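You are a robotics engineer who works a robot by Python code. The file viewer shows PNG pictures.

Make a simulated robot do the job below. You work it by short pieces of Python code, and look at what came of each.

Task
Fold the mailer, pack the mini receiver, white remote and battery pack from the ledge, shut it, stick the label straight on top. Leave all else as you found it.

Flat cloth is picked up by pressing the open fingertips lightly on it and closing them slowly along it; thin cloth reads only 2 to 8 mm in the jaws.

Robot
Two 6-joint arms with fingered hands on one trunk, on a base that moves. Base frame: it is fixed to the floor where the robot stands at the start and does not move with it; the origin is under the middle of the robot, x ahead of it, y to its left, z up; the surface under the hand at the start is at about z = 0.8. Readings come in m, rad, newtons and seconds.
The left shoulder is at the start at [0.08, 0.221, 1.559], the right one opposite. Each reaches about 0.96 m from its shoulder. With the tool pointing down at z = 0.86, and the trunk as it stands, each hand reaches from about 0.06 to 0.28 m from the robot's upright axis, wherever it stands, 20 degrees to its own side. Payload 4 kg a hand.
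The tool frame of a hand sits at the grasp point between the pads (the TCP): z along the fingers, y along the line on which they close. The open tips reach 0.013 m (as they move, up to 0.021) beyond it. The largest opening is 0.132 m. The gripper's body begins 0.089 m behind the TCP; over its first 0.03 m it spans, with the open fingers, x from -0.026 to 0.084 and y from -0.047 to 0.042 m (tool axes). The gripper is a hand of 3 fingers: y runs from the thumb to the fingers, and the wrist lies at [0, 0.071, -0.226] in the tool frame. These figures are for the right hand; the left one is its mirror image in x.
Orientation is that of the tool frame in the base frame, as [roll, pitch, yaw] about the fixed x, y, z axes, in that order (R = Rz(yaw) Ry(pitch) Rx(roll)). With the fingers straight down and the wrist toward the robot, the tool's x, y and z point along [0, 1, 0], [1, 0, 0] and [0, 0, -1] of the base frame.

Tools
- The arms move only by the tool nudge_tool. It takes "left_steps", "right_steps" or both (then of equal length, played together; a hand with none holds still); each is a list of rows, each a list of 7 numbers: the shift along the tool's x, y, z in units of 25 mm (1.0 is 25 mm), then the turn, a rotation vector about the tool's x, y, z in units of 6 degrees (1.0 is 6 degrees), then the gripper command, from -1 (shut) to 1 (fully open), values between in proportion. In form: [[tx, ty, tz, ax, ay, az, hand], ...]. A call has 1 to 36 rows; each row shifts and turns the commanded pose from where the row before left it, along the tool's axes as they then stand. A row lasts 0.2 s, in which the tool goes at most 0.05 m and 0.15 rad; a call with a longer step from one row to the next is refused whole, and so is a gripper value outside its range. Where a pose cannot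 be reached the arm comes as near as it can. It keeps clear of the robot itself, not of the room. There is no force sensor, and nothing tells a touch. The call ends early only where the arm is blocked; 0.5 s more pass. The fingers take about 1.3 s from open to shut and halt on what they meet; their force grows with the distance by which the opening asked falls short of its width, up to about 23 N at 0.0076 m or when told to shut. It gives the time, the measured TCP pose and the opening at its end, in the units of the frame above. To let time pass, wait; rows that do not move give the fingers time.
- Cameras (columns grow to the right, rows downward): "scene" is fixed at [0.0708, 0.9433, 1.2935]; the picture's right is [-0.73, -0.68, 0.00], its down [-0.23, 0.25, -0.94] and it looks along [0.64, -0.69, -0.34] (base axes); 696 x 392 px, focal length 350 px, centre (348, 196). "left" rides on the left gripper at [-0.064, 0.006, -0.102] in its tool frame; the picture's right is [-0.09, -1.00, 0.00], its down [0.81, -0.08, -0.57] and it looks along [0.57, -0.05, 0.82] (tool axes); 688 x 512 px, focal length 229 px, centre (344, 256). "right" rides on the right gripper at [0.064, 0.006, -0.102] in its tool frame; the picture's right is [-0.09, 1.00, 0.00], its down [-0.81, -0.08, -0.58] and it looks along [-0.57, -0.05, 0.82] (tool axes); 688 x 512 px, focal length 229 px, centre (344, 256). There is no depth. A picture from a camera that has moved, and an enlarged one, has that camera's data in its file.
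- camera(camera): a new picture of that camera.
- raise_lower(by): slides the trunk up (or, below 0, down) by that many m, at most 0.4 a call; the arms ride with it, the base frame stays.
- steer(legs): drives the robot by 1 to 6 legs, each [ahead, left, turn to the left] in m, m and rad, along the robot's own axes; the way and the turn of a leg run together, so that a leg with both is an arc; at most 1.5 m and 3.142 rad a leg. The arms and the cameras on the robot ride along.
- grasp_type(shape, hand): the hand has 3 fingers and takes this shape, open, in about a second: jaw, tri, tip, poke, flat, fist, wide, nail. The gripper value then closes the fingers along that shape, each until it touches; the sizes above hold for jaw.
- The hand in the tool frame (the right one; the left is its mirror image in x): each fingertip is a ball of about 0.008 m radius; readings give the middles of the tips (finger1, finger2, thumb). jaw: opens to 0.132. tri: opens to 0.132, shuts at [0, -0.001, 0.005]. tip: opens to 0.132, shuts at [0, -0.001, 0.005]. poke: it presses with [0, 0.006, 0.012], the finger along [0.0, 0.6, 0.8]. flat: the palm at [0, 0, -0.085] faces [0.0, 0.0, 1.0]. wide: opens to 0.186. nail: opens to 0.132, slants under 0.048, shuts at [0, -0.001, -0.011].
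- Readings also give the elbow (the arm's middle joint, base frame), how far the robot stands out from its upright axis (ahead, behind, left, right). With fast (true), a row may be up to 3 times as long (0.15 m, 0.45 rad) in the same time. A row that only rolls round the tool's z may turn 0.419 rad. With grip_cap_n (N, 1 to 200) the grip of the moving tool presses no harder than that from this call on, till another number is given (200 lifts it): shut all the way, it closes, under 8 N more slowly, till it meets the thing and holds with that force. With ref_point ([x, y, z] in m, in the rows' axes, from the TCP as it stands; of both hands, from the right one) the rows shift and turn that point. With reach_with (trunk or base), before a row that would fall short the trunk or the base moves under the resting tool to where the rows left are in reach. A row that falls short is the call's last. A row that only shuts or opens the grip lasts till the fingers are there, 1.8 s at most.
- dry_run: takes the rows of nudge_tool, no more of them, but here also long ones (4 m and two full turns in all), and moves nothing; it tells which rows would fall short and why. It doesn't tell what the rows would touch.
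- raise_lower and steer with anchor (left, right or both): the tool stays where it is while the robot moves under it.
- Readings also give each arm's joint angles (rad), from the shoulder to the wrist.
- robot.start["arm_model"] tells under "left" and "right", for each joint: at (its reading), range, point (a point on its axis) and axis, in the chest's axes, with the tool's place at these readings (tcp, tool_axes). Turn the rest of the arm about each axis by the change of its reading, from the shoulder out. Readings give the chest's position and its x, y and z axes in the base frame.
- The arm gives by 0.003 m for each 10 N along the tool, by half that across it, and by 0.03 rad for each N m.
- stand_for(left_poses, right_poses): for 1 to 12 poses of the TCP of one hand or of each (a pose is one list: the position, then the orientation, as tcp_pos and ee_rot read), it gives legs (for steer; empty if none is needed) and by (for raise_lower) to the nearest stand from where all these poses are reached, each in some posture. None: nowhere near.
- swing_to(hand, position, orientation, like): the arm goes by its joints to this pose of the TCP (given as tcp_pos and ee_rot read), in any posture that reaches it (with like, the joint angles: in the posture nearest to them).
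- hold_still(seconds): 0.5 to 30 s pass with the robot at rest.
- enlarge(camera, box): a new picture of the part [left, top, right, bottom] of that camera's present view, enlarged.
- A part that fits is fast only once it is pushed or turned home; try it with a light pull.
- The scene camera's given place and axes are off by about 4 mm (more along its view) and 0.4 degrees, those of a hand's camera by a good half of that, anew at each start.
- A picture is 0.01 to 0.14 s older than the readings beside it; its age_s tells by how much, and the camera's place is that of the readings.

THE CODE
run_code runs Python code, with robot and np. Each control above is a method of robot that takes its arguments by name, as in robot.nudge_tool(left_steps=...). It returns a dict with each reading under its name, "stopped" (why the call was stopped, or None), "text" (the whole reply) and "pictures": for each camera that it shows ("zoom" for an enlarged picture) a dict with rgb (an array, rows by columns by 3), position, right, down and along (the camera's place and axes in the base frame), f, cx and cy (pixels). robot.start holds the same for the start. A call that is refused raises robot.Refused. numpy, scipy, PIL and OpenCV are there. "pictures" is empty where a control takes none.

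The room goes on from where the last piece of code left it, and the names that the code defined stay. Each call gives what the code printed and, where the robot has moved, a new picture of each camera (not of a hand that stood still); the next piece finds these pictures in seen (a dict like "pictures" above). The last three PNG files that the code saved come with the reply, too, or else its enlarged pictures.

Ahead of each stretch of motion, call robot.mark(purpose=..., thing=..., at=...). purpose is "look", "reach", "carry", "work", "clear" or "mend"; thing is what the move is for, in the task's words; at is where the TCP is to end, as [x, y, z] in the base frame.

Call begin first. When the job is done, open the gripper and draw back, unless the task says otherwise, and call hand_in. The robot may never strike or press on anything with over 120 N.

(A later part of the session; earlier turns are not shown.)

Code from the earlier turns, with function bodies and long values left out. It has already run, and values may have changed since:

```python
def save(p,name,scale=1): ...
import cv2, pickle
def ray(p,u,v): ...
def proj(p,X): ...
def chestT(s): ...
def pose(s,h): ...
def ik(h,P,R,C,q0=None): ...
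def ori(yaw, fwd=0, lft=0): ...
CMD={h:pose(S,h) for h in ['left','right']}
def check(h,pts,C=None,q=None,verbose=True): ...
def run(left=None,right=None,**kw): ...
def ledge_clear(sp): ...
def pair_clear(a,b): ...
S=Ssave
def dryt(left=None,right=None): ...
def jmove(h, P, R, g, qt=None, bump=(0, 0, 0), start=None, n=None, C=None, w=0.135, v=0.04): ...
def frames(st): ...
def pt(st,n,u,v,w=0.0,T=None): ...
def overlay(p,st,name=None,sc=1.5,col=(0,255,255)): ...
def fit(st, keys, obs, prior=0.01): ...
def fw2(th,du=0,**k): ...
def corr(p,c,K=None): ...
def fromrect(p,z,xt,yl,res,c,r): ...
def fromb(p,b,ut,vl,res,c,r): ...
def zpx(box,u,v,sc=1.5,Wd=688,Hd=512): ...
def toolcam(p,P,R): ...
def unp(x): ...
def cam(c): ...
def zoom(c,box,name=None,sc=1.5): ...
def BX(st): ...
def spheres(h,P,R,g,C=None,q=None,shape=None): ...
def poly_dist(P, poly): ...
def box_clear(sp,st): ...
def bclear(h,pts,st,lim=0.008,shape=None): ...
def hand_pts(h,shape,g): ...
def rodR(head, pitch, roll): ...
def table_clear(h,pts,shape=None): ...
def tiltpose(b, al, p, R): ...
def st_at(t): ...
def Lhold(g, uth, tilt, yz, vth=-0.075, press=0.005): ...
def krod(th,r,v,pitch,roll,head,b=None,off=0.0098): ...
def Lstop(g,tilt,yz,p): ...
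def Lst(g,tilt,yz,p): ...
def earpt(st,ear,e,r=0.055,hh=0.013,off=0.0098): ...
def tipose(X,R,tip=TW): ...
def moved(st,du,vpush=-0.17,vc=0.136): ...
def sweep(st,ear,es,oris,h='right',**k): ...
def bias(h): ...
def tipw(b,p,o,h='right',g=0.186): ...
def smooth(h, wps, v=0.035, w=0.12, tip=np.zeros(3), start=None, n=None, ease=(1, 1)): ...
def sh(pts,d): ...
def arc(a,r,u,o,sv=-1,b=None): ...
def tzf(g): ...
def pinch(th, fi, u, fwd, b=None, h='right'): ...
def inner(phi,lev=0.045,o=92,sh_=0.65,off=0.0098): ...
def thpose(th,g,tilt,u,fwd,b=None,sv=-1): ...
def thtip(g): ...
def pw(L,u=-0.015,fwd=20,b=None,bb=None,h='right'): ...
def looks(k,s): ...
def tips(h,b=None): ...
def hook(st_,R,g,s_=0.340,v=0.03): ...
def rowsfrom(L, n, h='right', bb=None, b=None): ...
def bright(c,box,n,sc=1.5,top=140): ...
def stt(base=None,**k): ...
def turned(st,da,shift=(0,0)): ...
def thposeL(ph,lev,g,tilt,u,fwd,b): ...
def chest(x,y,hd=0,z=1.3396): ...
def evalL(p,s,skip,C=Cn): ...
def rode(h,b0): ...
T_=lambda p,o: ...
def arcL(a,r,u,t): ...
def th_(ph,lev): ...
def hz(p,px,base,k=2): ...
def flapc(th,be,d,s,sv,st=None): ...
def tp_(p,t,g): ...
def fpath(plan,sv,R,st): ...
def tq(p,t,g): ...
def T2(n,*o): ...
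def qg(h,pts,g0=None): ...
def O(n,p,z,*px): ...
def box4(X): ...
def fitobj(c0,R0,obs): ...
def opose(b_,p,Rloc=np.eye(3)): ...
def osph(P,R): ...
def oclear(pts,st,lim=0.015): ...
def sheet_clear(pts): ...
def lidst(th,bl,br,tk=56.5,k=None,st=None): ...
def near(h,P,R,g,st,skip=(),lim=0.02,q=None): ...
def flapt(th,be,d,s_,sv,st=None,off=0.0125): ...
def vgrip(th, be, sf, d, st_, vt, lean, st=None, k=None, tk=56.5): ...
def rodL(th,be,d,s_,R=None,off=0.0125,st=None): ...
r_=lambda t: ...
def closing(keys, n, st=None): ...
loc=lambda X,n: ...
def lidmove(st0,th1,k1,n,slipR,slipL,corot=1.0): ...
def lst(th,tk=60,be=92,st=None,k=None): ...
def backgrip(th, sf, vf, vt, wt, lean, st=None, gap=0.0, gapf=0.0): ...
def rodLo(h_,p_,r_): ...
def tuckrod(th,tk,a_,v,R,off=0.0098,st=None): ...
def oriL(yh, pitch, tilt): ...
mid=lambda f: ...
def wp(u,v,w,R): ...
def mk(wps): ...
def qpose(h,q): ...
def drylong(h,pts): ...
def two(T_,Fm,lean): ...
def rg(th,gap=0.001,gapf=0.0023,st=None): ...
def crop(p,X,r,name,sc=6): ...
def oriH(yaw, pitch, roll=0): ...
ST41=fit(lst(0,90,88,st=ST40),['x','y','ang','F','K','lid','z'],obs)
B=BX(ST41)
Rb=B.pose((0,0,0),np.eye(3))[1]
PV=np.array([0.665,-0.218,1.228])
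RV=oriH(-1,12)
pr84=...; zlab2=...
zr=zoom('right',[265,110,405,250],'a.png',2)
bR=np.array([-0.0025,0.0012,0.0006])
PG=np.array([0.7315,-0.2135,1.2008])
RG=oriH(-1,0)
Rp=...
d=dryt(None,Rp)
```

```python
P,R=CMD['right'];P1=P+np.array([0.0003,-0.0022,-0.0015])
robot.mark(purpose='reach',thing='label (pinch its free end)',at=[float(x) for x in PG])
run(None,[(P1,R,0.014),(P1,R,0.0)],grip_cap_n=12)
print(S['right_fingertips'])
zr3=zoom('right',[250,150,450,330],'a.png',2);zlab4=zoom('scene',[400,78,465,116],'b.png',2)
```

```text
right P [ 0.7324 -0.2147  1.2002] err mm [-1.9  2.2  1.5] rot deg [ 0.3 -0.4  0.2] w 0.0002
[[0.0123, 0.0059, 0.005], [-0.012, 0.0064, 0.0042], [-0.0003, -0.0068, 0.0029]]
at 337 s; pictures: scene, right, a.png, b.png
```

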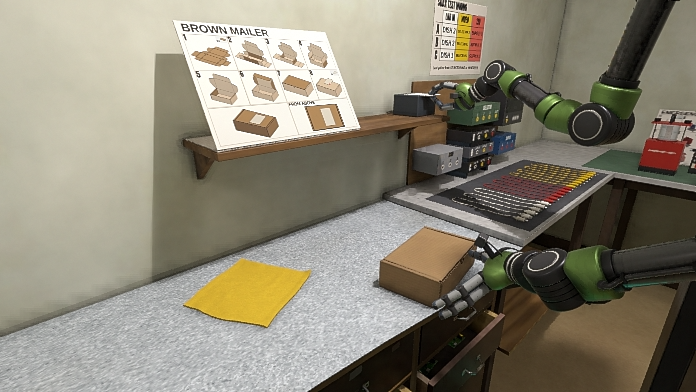

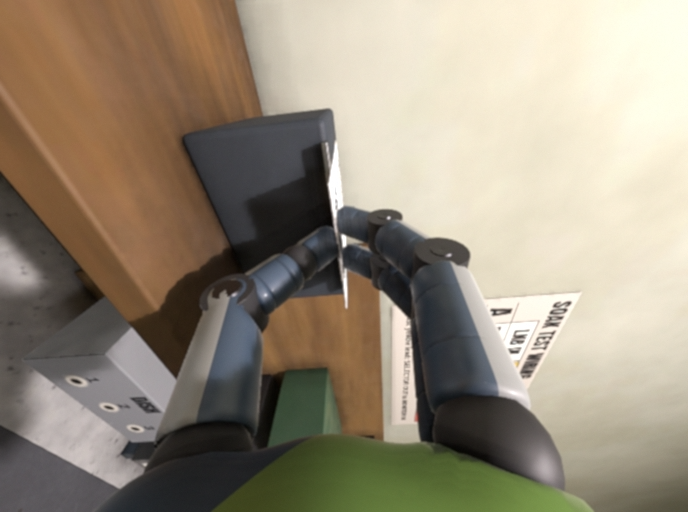

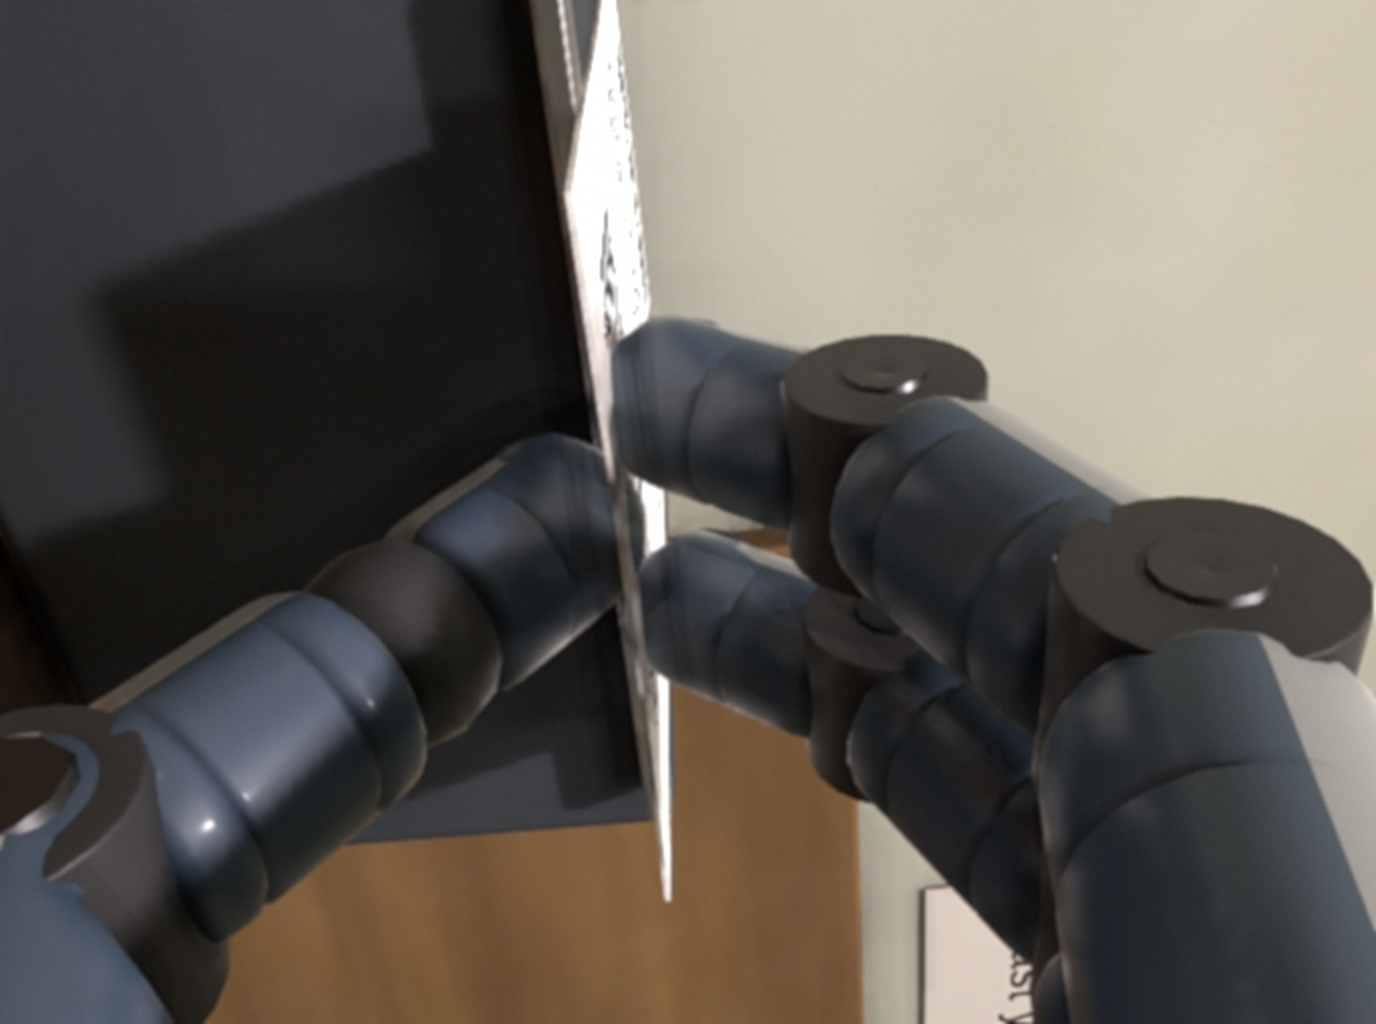

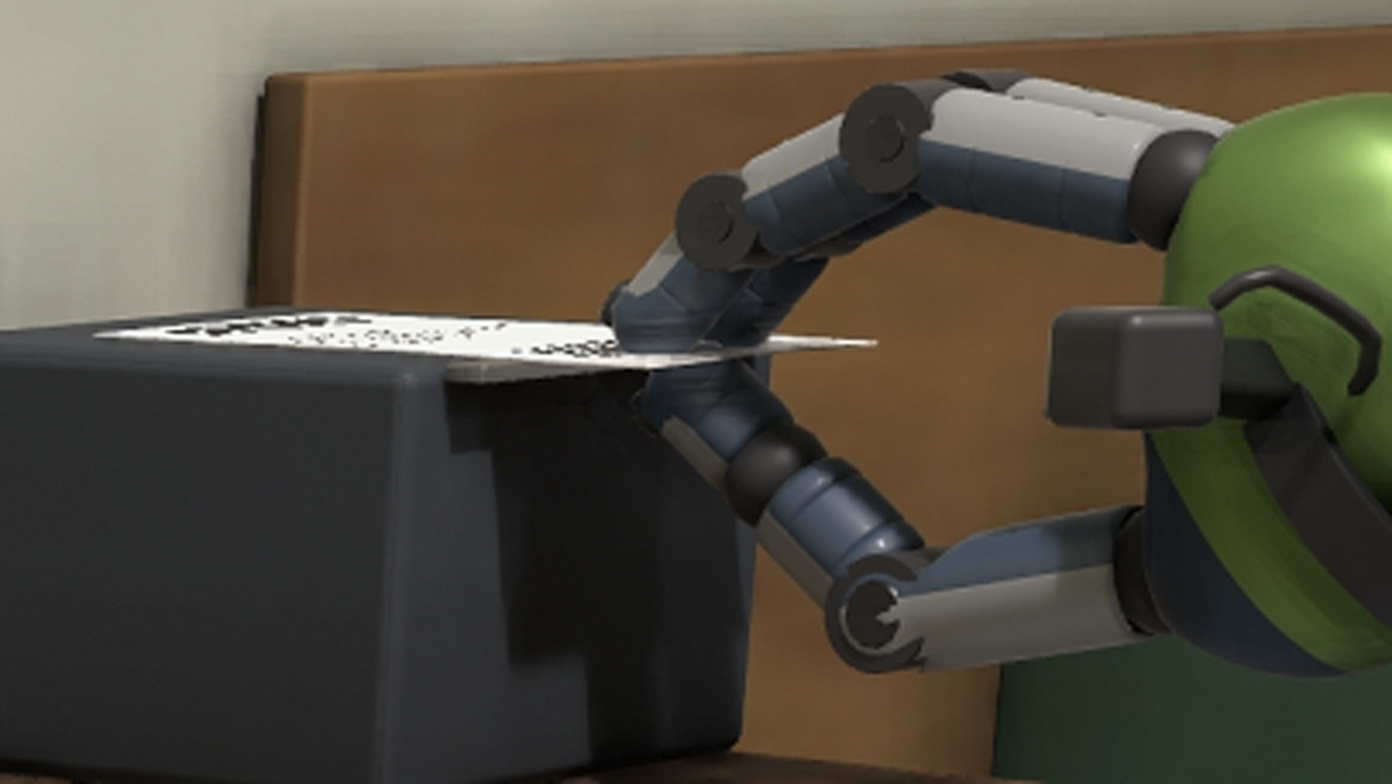

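```python
P,R=CMD['right']
robot.mark(purpose='carry',thing='label (peel it off its holder)',at=[float(x) for x in P+[-0.003,0,0.015]])
run(None,[(P+[-0.0003,0,0.003],R,0.0),(P+[-0.0012,0,0.009],R,0.0),(P+[-0.003,0,0.015],R,0.0)])
print(S['right_fingertips'])
zr4=zoom('right',[230,90,450,330],'a.png',2);zlab5=zoom('scene',[395,74,465,116],'b.png',2)
```

```text
right P [ 0.7281 -0.2137  1.2172] err mm [-3.2  3.2  3.5] rot deg [ 0.3 -0.3  0.1] w 0.0002
[[0.012, 0.0048, 0.0049], [-0.0117, 0.0055, 0.0053], [-0.0003, -0.0068, 0.0029]]
at 339 s; pictures: scene, right, a.png, b.png
```

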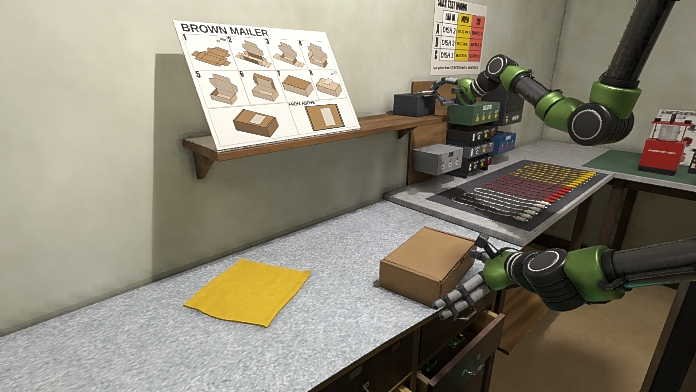

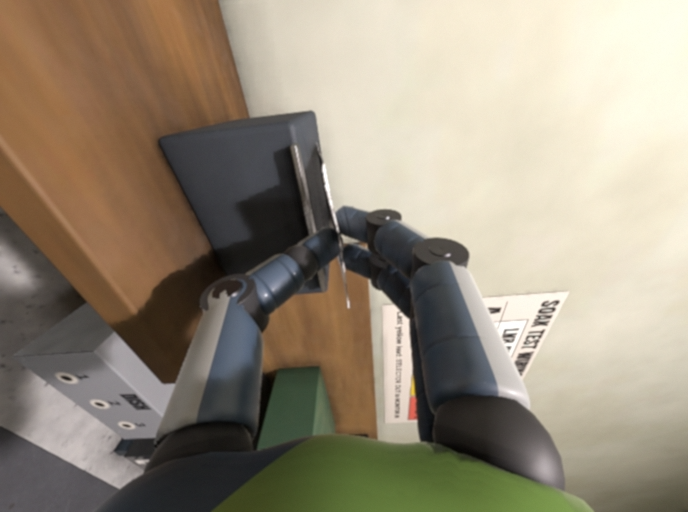

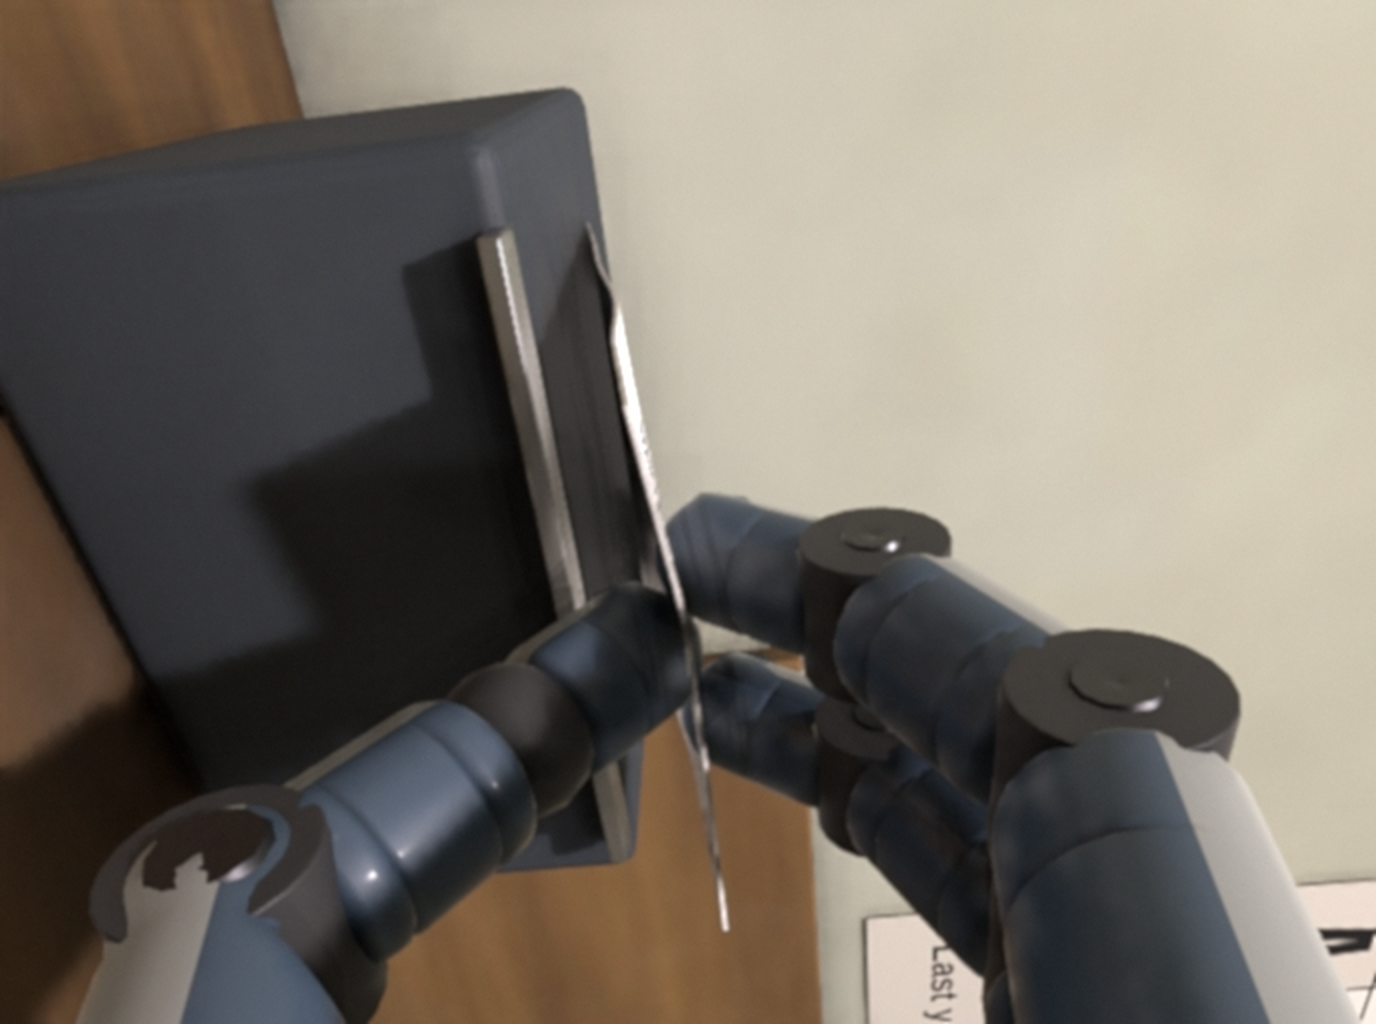

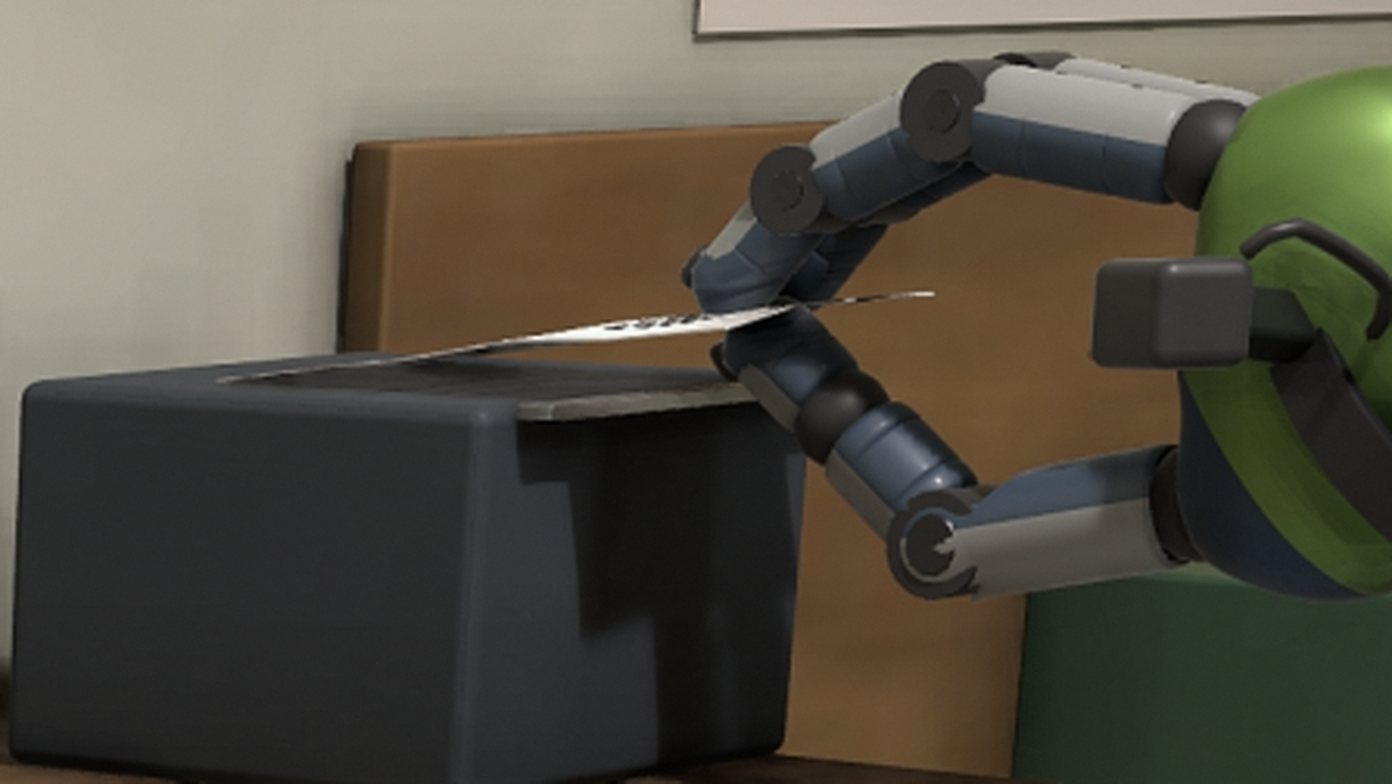

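```python
for p,px in ((zlab4,(95,336)),(zlab5,(218,381))):
    o,d=ray(p,px[0]/2,px[1]/2);print((o+d*(-0.1775-o[1])/d[1]).round(4))
P,R=CMD['right']
robot.mark(purpose='carry',thing='label (peel it off its holder)',at=[float(x) for x in P+[-0.022,0,0.055]])
run(None,[(P+[-0.001,0,0.006],R,0.0),(P+[-0.005,0,0.019],R,0.0),(P+[-0.011,0,0.034],R,0.0),(P+[-0.018,0,0.048],R,0.0),(P+[-0.022,0,0.055],R,0.0)])
print(S['right_fingertips'])
zr5=zoom('right',[200,70,450,330],'a.png',2);zlab6=zoom('scene',[390,60,475,116],'b.png',2)
```

```text
[ 0.8375 -0.1775  1.2009]
[ 0.833  -0.1775  1.2007]
right P [ 0.7051 -0.2153  1.2705] err mm [-4.2  1.6  1.8] rot deg [ 0.2 -0.2  0.1] w 0.0002
[[0.012, 0.0048, 0.0049], [-0.0117, 0.0055, 0.0053], [-0.0003, -0.0068, 0.0029]]
at 341 s; pictures: scene, right, a.png, b.png
```

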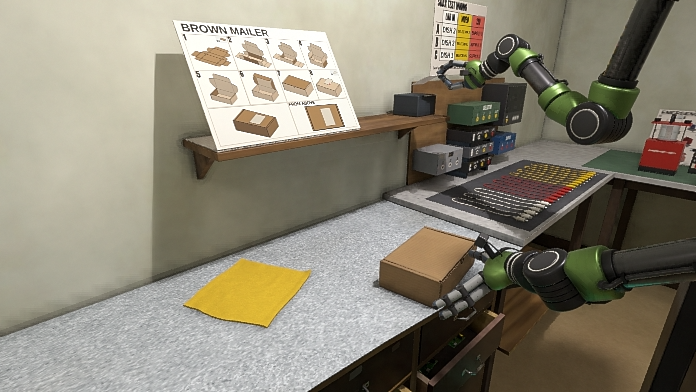

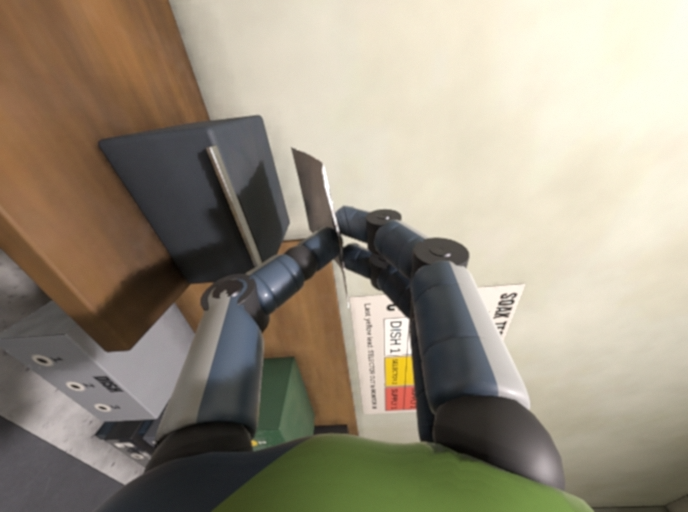

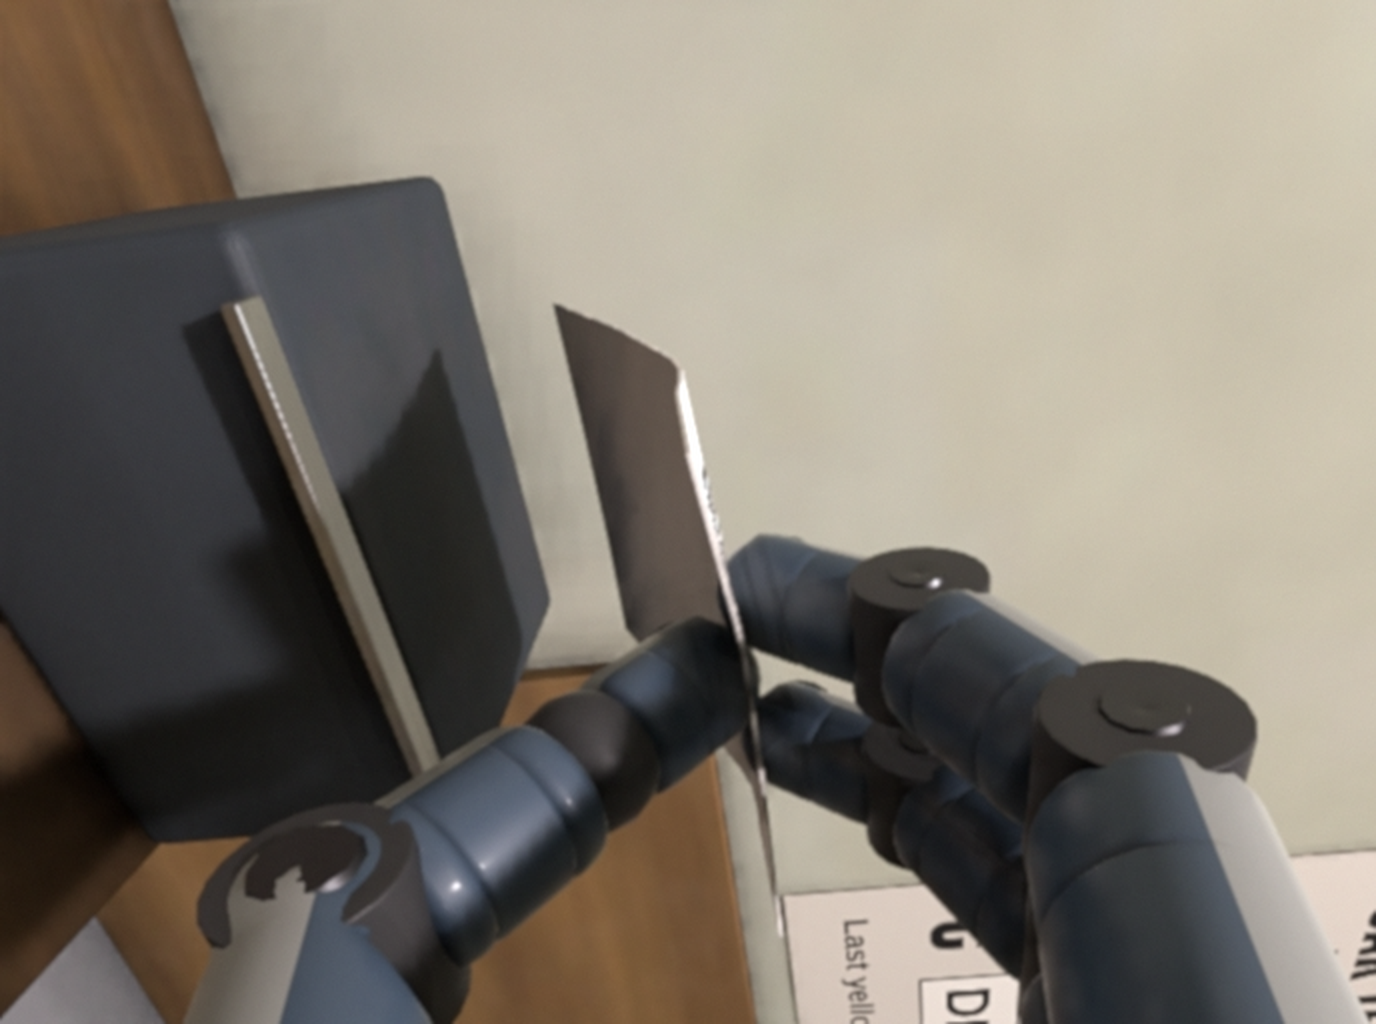

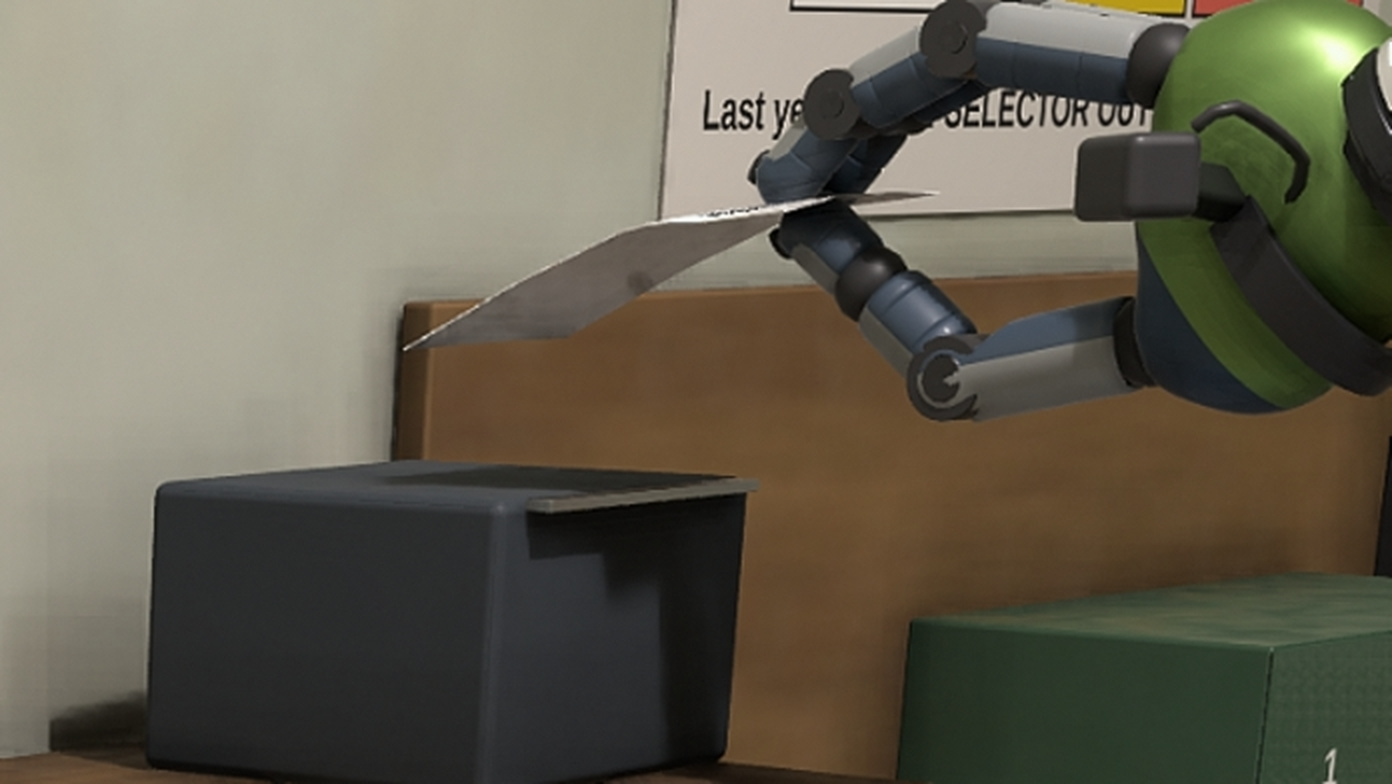

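```python
P,R=pose(S,'right')
LB={}
for nm,a_,b__ in [('farL',(554,303),(403,350)),('farR',(627,632),(568,338)),('kinkL',(680,370),(635,228)),('nearL',(738,630),(835,199)),('nearR',(779,930),(940,193))]:
    X=T2(nm,(zr5,*a_),(zlab6,*b__));LB[nm]=(X-P)@R;print('   tool',LB[nm].round(4))
zsh=zoom('scene',[280,92,360,137],'a.png',2)
```

```text
farL [ 0.8046 -0.1782  1.2346] [0.4 0.4]
   tool [ 0.0386 -0.0364  0.0987]
farR [ 0.8021 -0.2532  1.2353] [0.6 0.6]
   tool [-0.0364 -0.0354  0.0974]
kinkL [ 0.7392 -0.1782  1.2649] [0.6 0.6]
   tool [ 0.0376 -0.0058  0.0335]
nearL [ 0.6955 -0.1966  1.2717] [0.7 0.7]
   tool [ 0.0186  0.0012 -0.0099]
nearR [ 0.6921 -0.2428  1.2723] [0.6 0.6]
   tool [-0.0277  0.0019 -0.0125]
at 341 s; pictures: a.png
```

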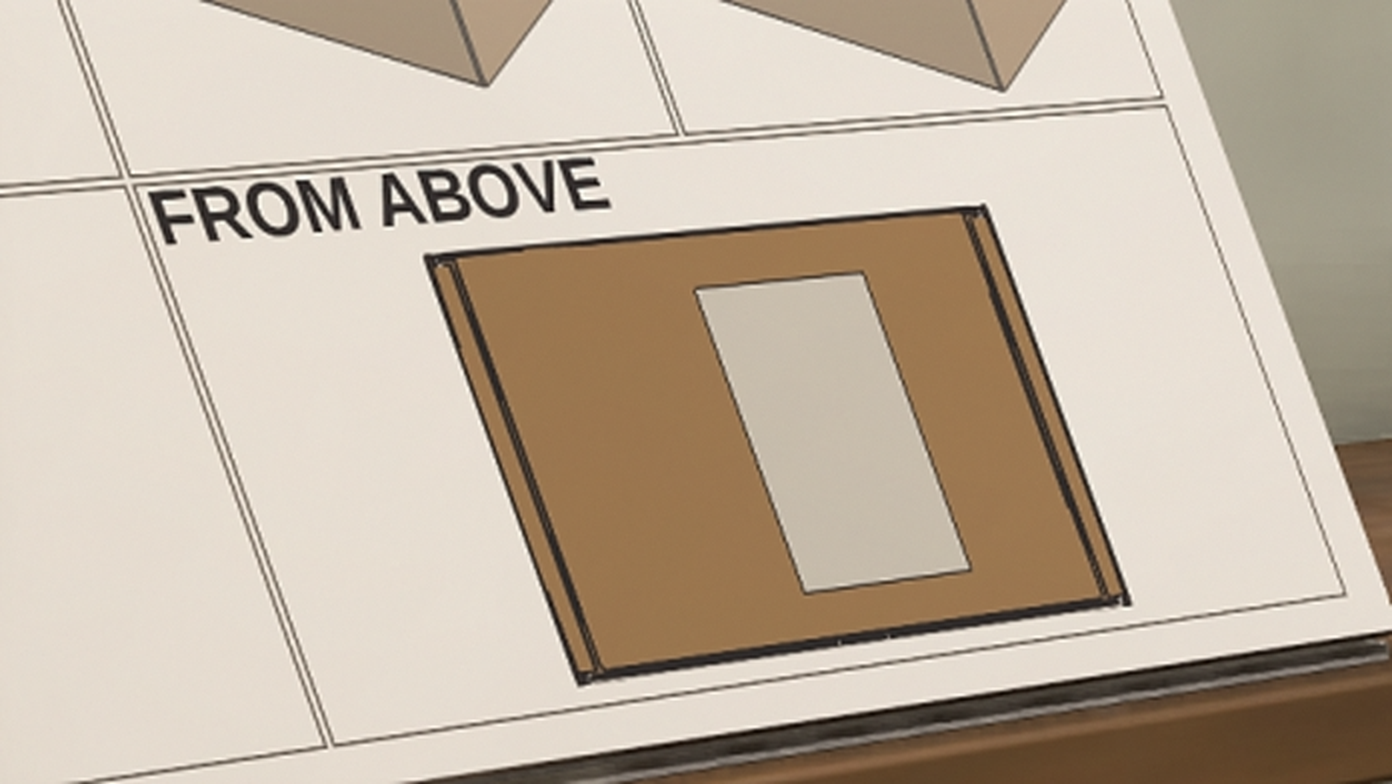

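```python
H=cv2.getPerspectiveTransform(np.float32([(426,257),(985,205),(580,686),(1130,603)]),np.float32([(0.0785,0.1245),(0.0785,-0.1245),(-0.0785,0.1245),(-0.0785,-0.1245)]))
print(cv2.perspectiveTransform(np.float32([[(695,290),(863,272),(971,570),(805,594)]]),H).round(4))
C=chestT(S);qR=np.array(S['right_joint angles']);qL=np.array(S['left_joint angles'])
FAR=np.array([0.001,-0.036,0.098]);LABP=np.array([[x,y,z] for x in (-0.037,0.039) for y,z in ((0.002,-0.011),(-0.006,0.034),(-0.02,0.066),(-0.036,0.098))])
RH=oriH(5.7,10);PH=B.p(0.056,-0.020,0.0735+0.022)-RH@FAR;print('hover',PH,B.inv(PH))
P,R=CMD['right']
wps=[(np.array([0.63,-0.19,1.275]),oriH(0,1),0.0),(np.array([0.53,-0.10,1.22]),oriH(2,4),0.0),(np.array([0.45,0.06,1.07]),oriH(4.5,8),0.0),(PH+np.array([-0.002,-0.02,0.04]),RH,0.0),(PH,RH,0.0)]
Rp=smooth('right',wps,v=0.032,w=0.1);Rp=[(P+(Rp[0][0]-P)*0.45,R,0.0)]+Rp
q=qR
for p in Rp[::2]:
    q,m=ik('right',p[0],p[1],C,q);lp=np.c_[LABP@p[1].T+p[0],np.full(8,0.002)];print(p[0].round(3),q.round(2),'m%.2f ledge %.3f'%(m,ledge_clear(lp)),'low %.3f'%lp[:,2].min())
RLh=Rb@ori(92,0,0);PLh=B.p(0.042,0.055,0.135)
Lp=qg('left',jmove('left',PLh,RLh,0.0,bump=(0.0,-0.01,0.05),w=0.11,v=0.03));print(len(Lp),len(Rp))
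q=qL
for p in Lp: q,m=ik('left',p[0],p[1],C,q);print(B.inv(p[0]).round(3),round(p[2],3),q.round(2),'m%.2f'%m,near('left',*p,ST41,lim=0.02,q=q))
Lp+=[Lp[-1]]*(len(Rp)-len(Lp))
print('pair',[round(pair_clear(spheres('left',*a_),np.r_[spheres('right',*b__),np.c_[LABP@b__[1].T+b__[0],np.full(8,0.002)]]),3) for a_,b__ in zip(Lp,Rp)])
print(dryt(Lp,Rp))
```

```text
[[[ 0.0572  0.0183]
  [ 0.0576 -0.0579]
  [-0.0577 -0.0578]
  [-0.0578  0.0182]]]
hover [0.4334 0.1864 0.925 ] [-0.0343 -0.021   0.148 ]
[ 0.702 -0.215  1.27 ] [ 0.62  0.08  0.    2.13  0.33 -1.4  -0.34] m0.43 ledge 0.102 low 1.234
[ 0.662 -0.204  1.274] [ 0.64 -0.01  0.    2.26  0.35 -1.45 -0.36] m0.31 ledge 0.106 low 1.238
[ 0.609 -0.178  1.272] [ 0.65 -0.15  0.    2.41  0.36 -1.48 -0.37] m0.15 ledge 0.102 low 1.234
[ 0.563 -0.139  1.249] [ 0.6  -0.35  0.    2.51  0.33 -1.4  -0.37] m0.06 ledge 0.088 low 1.208
[ 0.527 -0.096  1.217] [ 0.47 -0.54  0.    2.54  0.25 -1.24 -0.32] m0.03 ledge 0.093 low 1.174
[ 0.5   -0.055  1.182] [ 0.25 -0.68  0.    2.51  0.1  -1.06 -0.13] m0.06 ledge 0.112 low 1.138
[ 0.476 -0.011  1.141] [-0.09 -0.75  0.    2.43 -0.18 -0.94  0.26] m0.14 ledge 0.139 low 1.095
[0.458 0.032 1.097] [-0.47 -0.73  0.    2.3  -0.46 -0.97  0.71] m0.26 ledge 0.168 low 1.049
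[0.446 0.077 1.055] [-0.75 -0.65  0.    2.16 -0.6  -1.07  1.02] m0.41 ledge 0.199 low 1.005
[0.436 0.124 1.013] [-0.95 -0.53  0.    1.99 -0.66 -1.14  1.22] m0.58 ledge 0.234 low 0.962
[0.431 0.165 0.967] [-1.04 -0.41  0.    1.79 -0.69 -1.13  1.34] m0.74 ledge 0.270 low 0.914
[0.433 0.186 0.925] [-1.06 -0.32  0.    1.6  -0.72 -1.07  1.43] m0.81 ledge 0.299 low 0.872
15 23
[-0.096  0.109  0.083] 0.186 [-0.25 -0.57  0.    1.54  1.82 -0.61 -0.  ] m0.59 {}
[-0.084  0.094  0.092] 0.172 [-0.26 -0.55  0.    1.57  1.75 -0.64  0.11] m0.61 {}
[-0.069  0.074  0.106] 0.157 [-0.27 -0.51  0.    1.61  1.65 -0.68  0.27] m0.64 {}
[-0.055  0.053  0.118] 0.143 [-0.28 -0.48  0.    1.64  1.54 -0.74  0.44] m0.68 {'lid': (14, 16), 'eFL': (10, 16), 'dL': (14, 16), 'oL': (7, 16), 'sL': (7, 16), 'iL': (9, 16)}
[-0.04   0.032  0.131] 0.129 [-0.29 -0.42  0.    1.68  1.42 -0.82  0.63] m0.73 {'lid': (18, 24), 'dL': (19, 24), 'sL': (19, 24), 'iL': (19, 24)}
[-0.027  0.015  0.14 ] 0.114 [-0.29 -0.36  0.    1.69  1.3  -0.91  0.83] m0.79 {}
[-0.016  0.004  0.145] 0.1 [-0.29 -0.29  0.    1.69  1.21 -1.01  0.99] m0.86 {}
[-0.006 -0.     0.145] 0.086 [-0.29 -0.22  0.    1.68  1.12 -1.1   1.14] m0.89 {}
[0.003 0.001 0.143] 0.072 [-0.29 -0.16  0.    1.65  1.04 -1.18  1.27] m0.82 {}
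[0.011 0.008 0.14 ] 0.057 [-0.28 -0.09  0.    1.62  0.97 -1.25  1.38] m0.75 {}
[0.019 0.017 0.137] 0.043 [-0.28 -0.04  0.    1.59  0.89 -1.31  1.48] m0.69 {}
[0.027 0.029 0.135] 0.029 [-0.28  0.02  0.    1.55  0.82 -1.36  1.58] m0.64 {}
[0.035 0.042 0.134] 0.014 [-0.27  0.07  0.    1.51  0.75 -1.4   1.67] m0.60 {}
[0.04  0.052 0.135] 0.0 [-0.27  0.1   0.    1.48  0.7  -1.43  1.74] m0.58 {}
[0.042 0.055 0.135] 0.0 [-0.27  0.11  0.    1.47  0.68 -1.44  1.76] m0.57 {}
pair [np.float64(0.354), np.float64(0.342), np.float64(0.324), np.float64(0.311), np.float64(0.306), np.float64(0.296), np.float64(0.282), np.float64(0.274), np.float64(0.276), np.float64(0.257), np.float64(0.239), np.float64(0.225), np.float64(0.202), np.float64(0.175), np.float64(0.149), np.float64(0.123), np.float64(0.1), np.float64(0.079), np.float64(0.05), np.float64(0.026), np.float64(0.015), np.float64(0.022), np.float64(0.025)]
right hand would fall short: row 8, 9, 10, 11, 12, 13, 14, 15, 16, 17, 18, 19, 20, 21, 22, 23 (row 8: the arm would meet the robot's body; short by 0.015 m and 0.0 rad; another posture of the arm reaches the last pose; with reach_with the robot looks for a place from which the rows are in reach)
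at 341 s; pictures: scene
```

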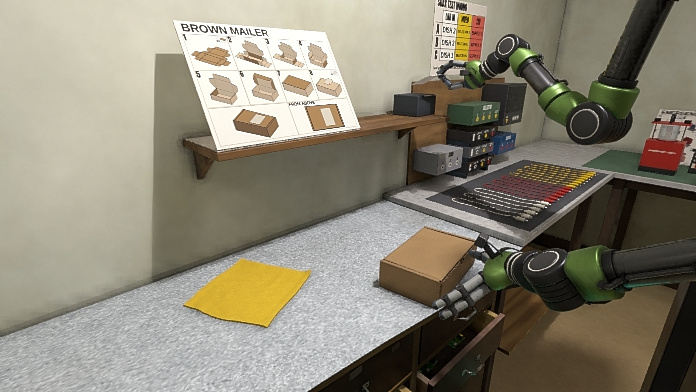

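```python
wps=[(np.array([0.645,-0.15,1.27]),oriH(1,1),0.0),(np.array([0.585,-0.04,1.215]),oriH(2.5,4),0.0),(np.array([0.515,0.08,1.09]),oriH(4.5,8),0.0),(PH+np.array([0.008,-0.015,0.042]),RH,0.0),(PH,RH,0.0)]
Rp=smooth('right',wps,v=0.032,w=0.1)
q=qR
for p in Rp[::2]:
    q,m=ik('right',p[0],p[1],C,q);lp=np.c_[LABP@p[1].T+p[0],np.full(8,0.002)];print(p[0].round(3),q.round(2),'m%.2f ledge %.3f'%(m,ledge_clear(lp)),'low %.3f'%lp[:,2].min())
RLh=Rb@ori(92,0,0);PLh=B.p(0.042,0.075,0.14)
Lp=qg('left',jmove('left',PLh,RLh,0.02,bump=(-0.012,0.0,0.07),w=0.125,v=0.03));print(len(Lp),len(Rp))
bclear('left',Lp,ST41,0.025);check('left',Lp)
Lp+=[Lp[-1]]*(len(Rp)-len(Lp))
dense=np.array([[x,y,z] for x in (-0.037,0,0.039) for y,z in ((0.002,-0.011),(-0.006,0.034),(-0.02,0.066),(-0.036,0.098))])
print('pair',[round(pair_clear(spheres('left',*a_),np.r_[spheres('right',*b__),np.c_[dense@b__[1].T+b__[0],np.full(12,0.002)]]),3) for a_,b__ in zip(Lp,Rp)][8:])
print(dryt(Lp,Rp))
```

```text
[ 0.697 -0.206  1.269] [ 0.6   0.06  0.    2.15  0.32 -1.4  -0.34] m0.41 ledge 0.101 low 1.233
[ 0.653 -0.16   1.27 ] [ 0.54 -0.07  0.    2.32  0.28 -1.43 -0.3 ] m0.25 ledge 0.101 low 1.233
[ 0.621 -0.11   1.259] [ 0.41 -0.2   0.    2.42  0.2  -1.4  -0.21] m0.15 ledge 0.088 low 1.220
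[ 0.595 -0.058  1.228] [ 0.23 -0.33  0.    2.44  0.07 -1.3  -0.08] m0.13 ledge 0.057 low 1.186
[ 0.57  -0.013  1.193] [ 0.02 -0.43  0.    2.41 -0.08 -1.2   0.1 ] m0.15 ledge 0.048 low 1.149
[0.547 0.029 1.151] [-0.19 -0.49  0.    2.34 -0.23 -1.12  0.33] m0.23 ledge 0.070 low 1.105
[0.523 0.067 1.105] [-0.41 -0.51  0.    2.23 -0.38 -1.08  0.58] m0.34 ledge 0.106 low 1.057
[0.496 0.105 1.061] [-0.63 -0.5   0.    2.11 -0.52 -1.08  0.84] m0.46 ledge 0.154 low 1.011
[0.465 0.141 1.017] [-0.85 -0.46  0.    1.96 -0.62 -1.12  1.1 ] m0.60 ledge 0.209 low 0.966
[0.442 0.171 0.969] [-1.   -0.39  0.    1.78 -0.68 -1.12  1.3 ] m0.76 ledge 0.261 low 0.916
[0.433 0.186 0.925] [-1.06 -0.32  0.    1.6  -0.72 -1.07  1.43] m0.81 ledge 0.299 low 0.873
14 21
left near: {'oL': '23mm row3 sph16', 'sL': '23mm row3 sph16'}
left rows 14 min margin 0.53 at 13 max dq 0.21 q end [-0.22  0.1   0.    1.5   0.69 -1.48  1.73]
pair [np.float64(0.204), np.float64(0.179), np.float64(0.16), np.float64(0.148), np.float64(0.139), np.float64(0.122), np.float64(0.097), np.float64(0.077), np.float64(0.056), np.float64(0.029), np.float64(0.018), np.float64(0.03), np.float64(0.035)]
every row is in reach
at 341 s; pictures: scene
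```

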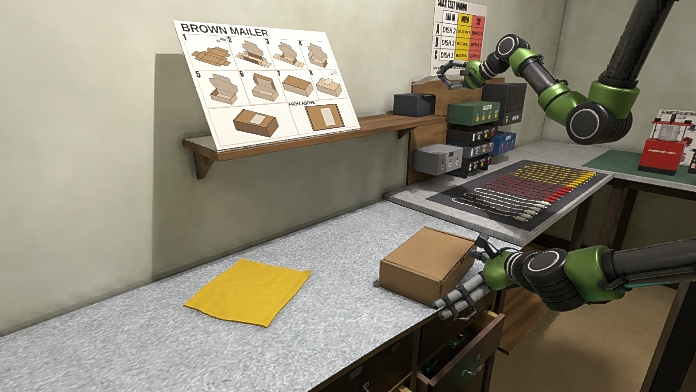

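```python
PH2=PH+np.array([0,0,0.006]);wps[-1]=(PH2,RH,0.0);wps[-2]=(PH2+np.array([0.008,-0.017,0.04]),RH,0.0)
Rp=smooth('right',wps,v=0.032,w=0.1);Rp=Rp[:-1]+[((Rp[-2][0]*0.25+Rp[-1][0]*0.75),RH,0.0),Rp[-1]]
PLh=B.p(0.042,0.088,0.14);Lp=qg('left',jmove('left',PLh,RLh,0.02,bump=(-0.012,0.0,0.07),w=0.125,v=0.03));Lp+=[Lp[-1]]*(len(Rp)-len(Lp))
bclear('left',Lp,ST41,0.03)
d=dryt(Lp,Rp);print(d)
if 'every row' in d:
    robot.mark(purpose='carry',thing='label (to the top of the mailer)',at=[float(x) for x in PH2])
    run(Lp,Rp);print(S['right_fingertips'])
    pl85=cam('left');save(pl85,'c.png',2);zs=zoom('scene',[370,190,500,300],'a.png',2);pr85=cam('right');save(pr85,'b.png',2)
```

```text
left near: {'eFL': '28mm row3 sph16', 'oL': '24mm row3 sph16', 'sL': '24mm row3 sph16', 'iL': '27mm row3 sph16'}
every row is in reach
left P [0.4961 0.3009 0.9161] err mm [-2.3 -1.5 -0.9] rot deg [-0.   0.1  0. ] w 0.0192
right P [0.4307 0.1858 0.9326] err mm [-2.7 -0.6  1.6] rot deg [-0.  -0.4  0.2] w 0.0002
[[0.012, 0.0048, 0.0049], [-0.0117, 0.0055, 0.0053], [-0.0003, -0.0068, 0.0029]]
at 346 s; pictures: scene, right, left, c.png, a.png, b.png
```

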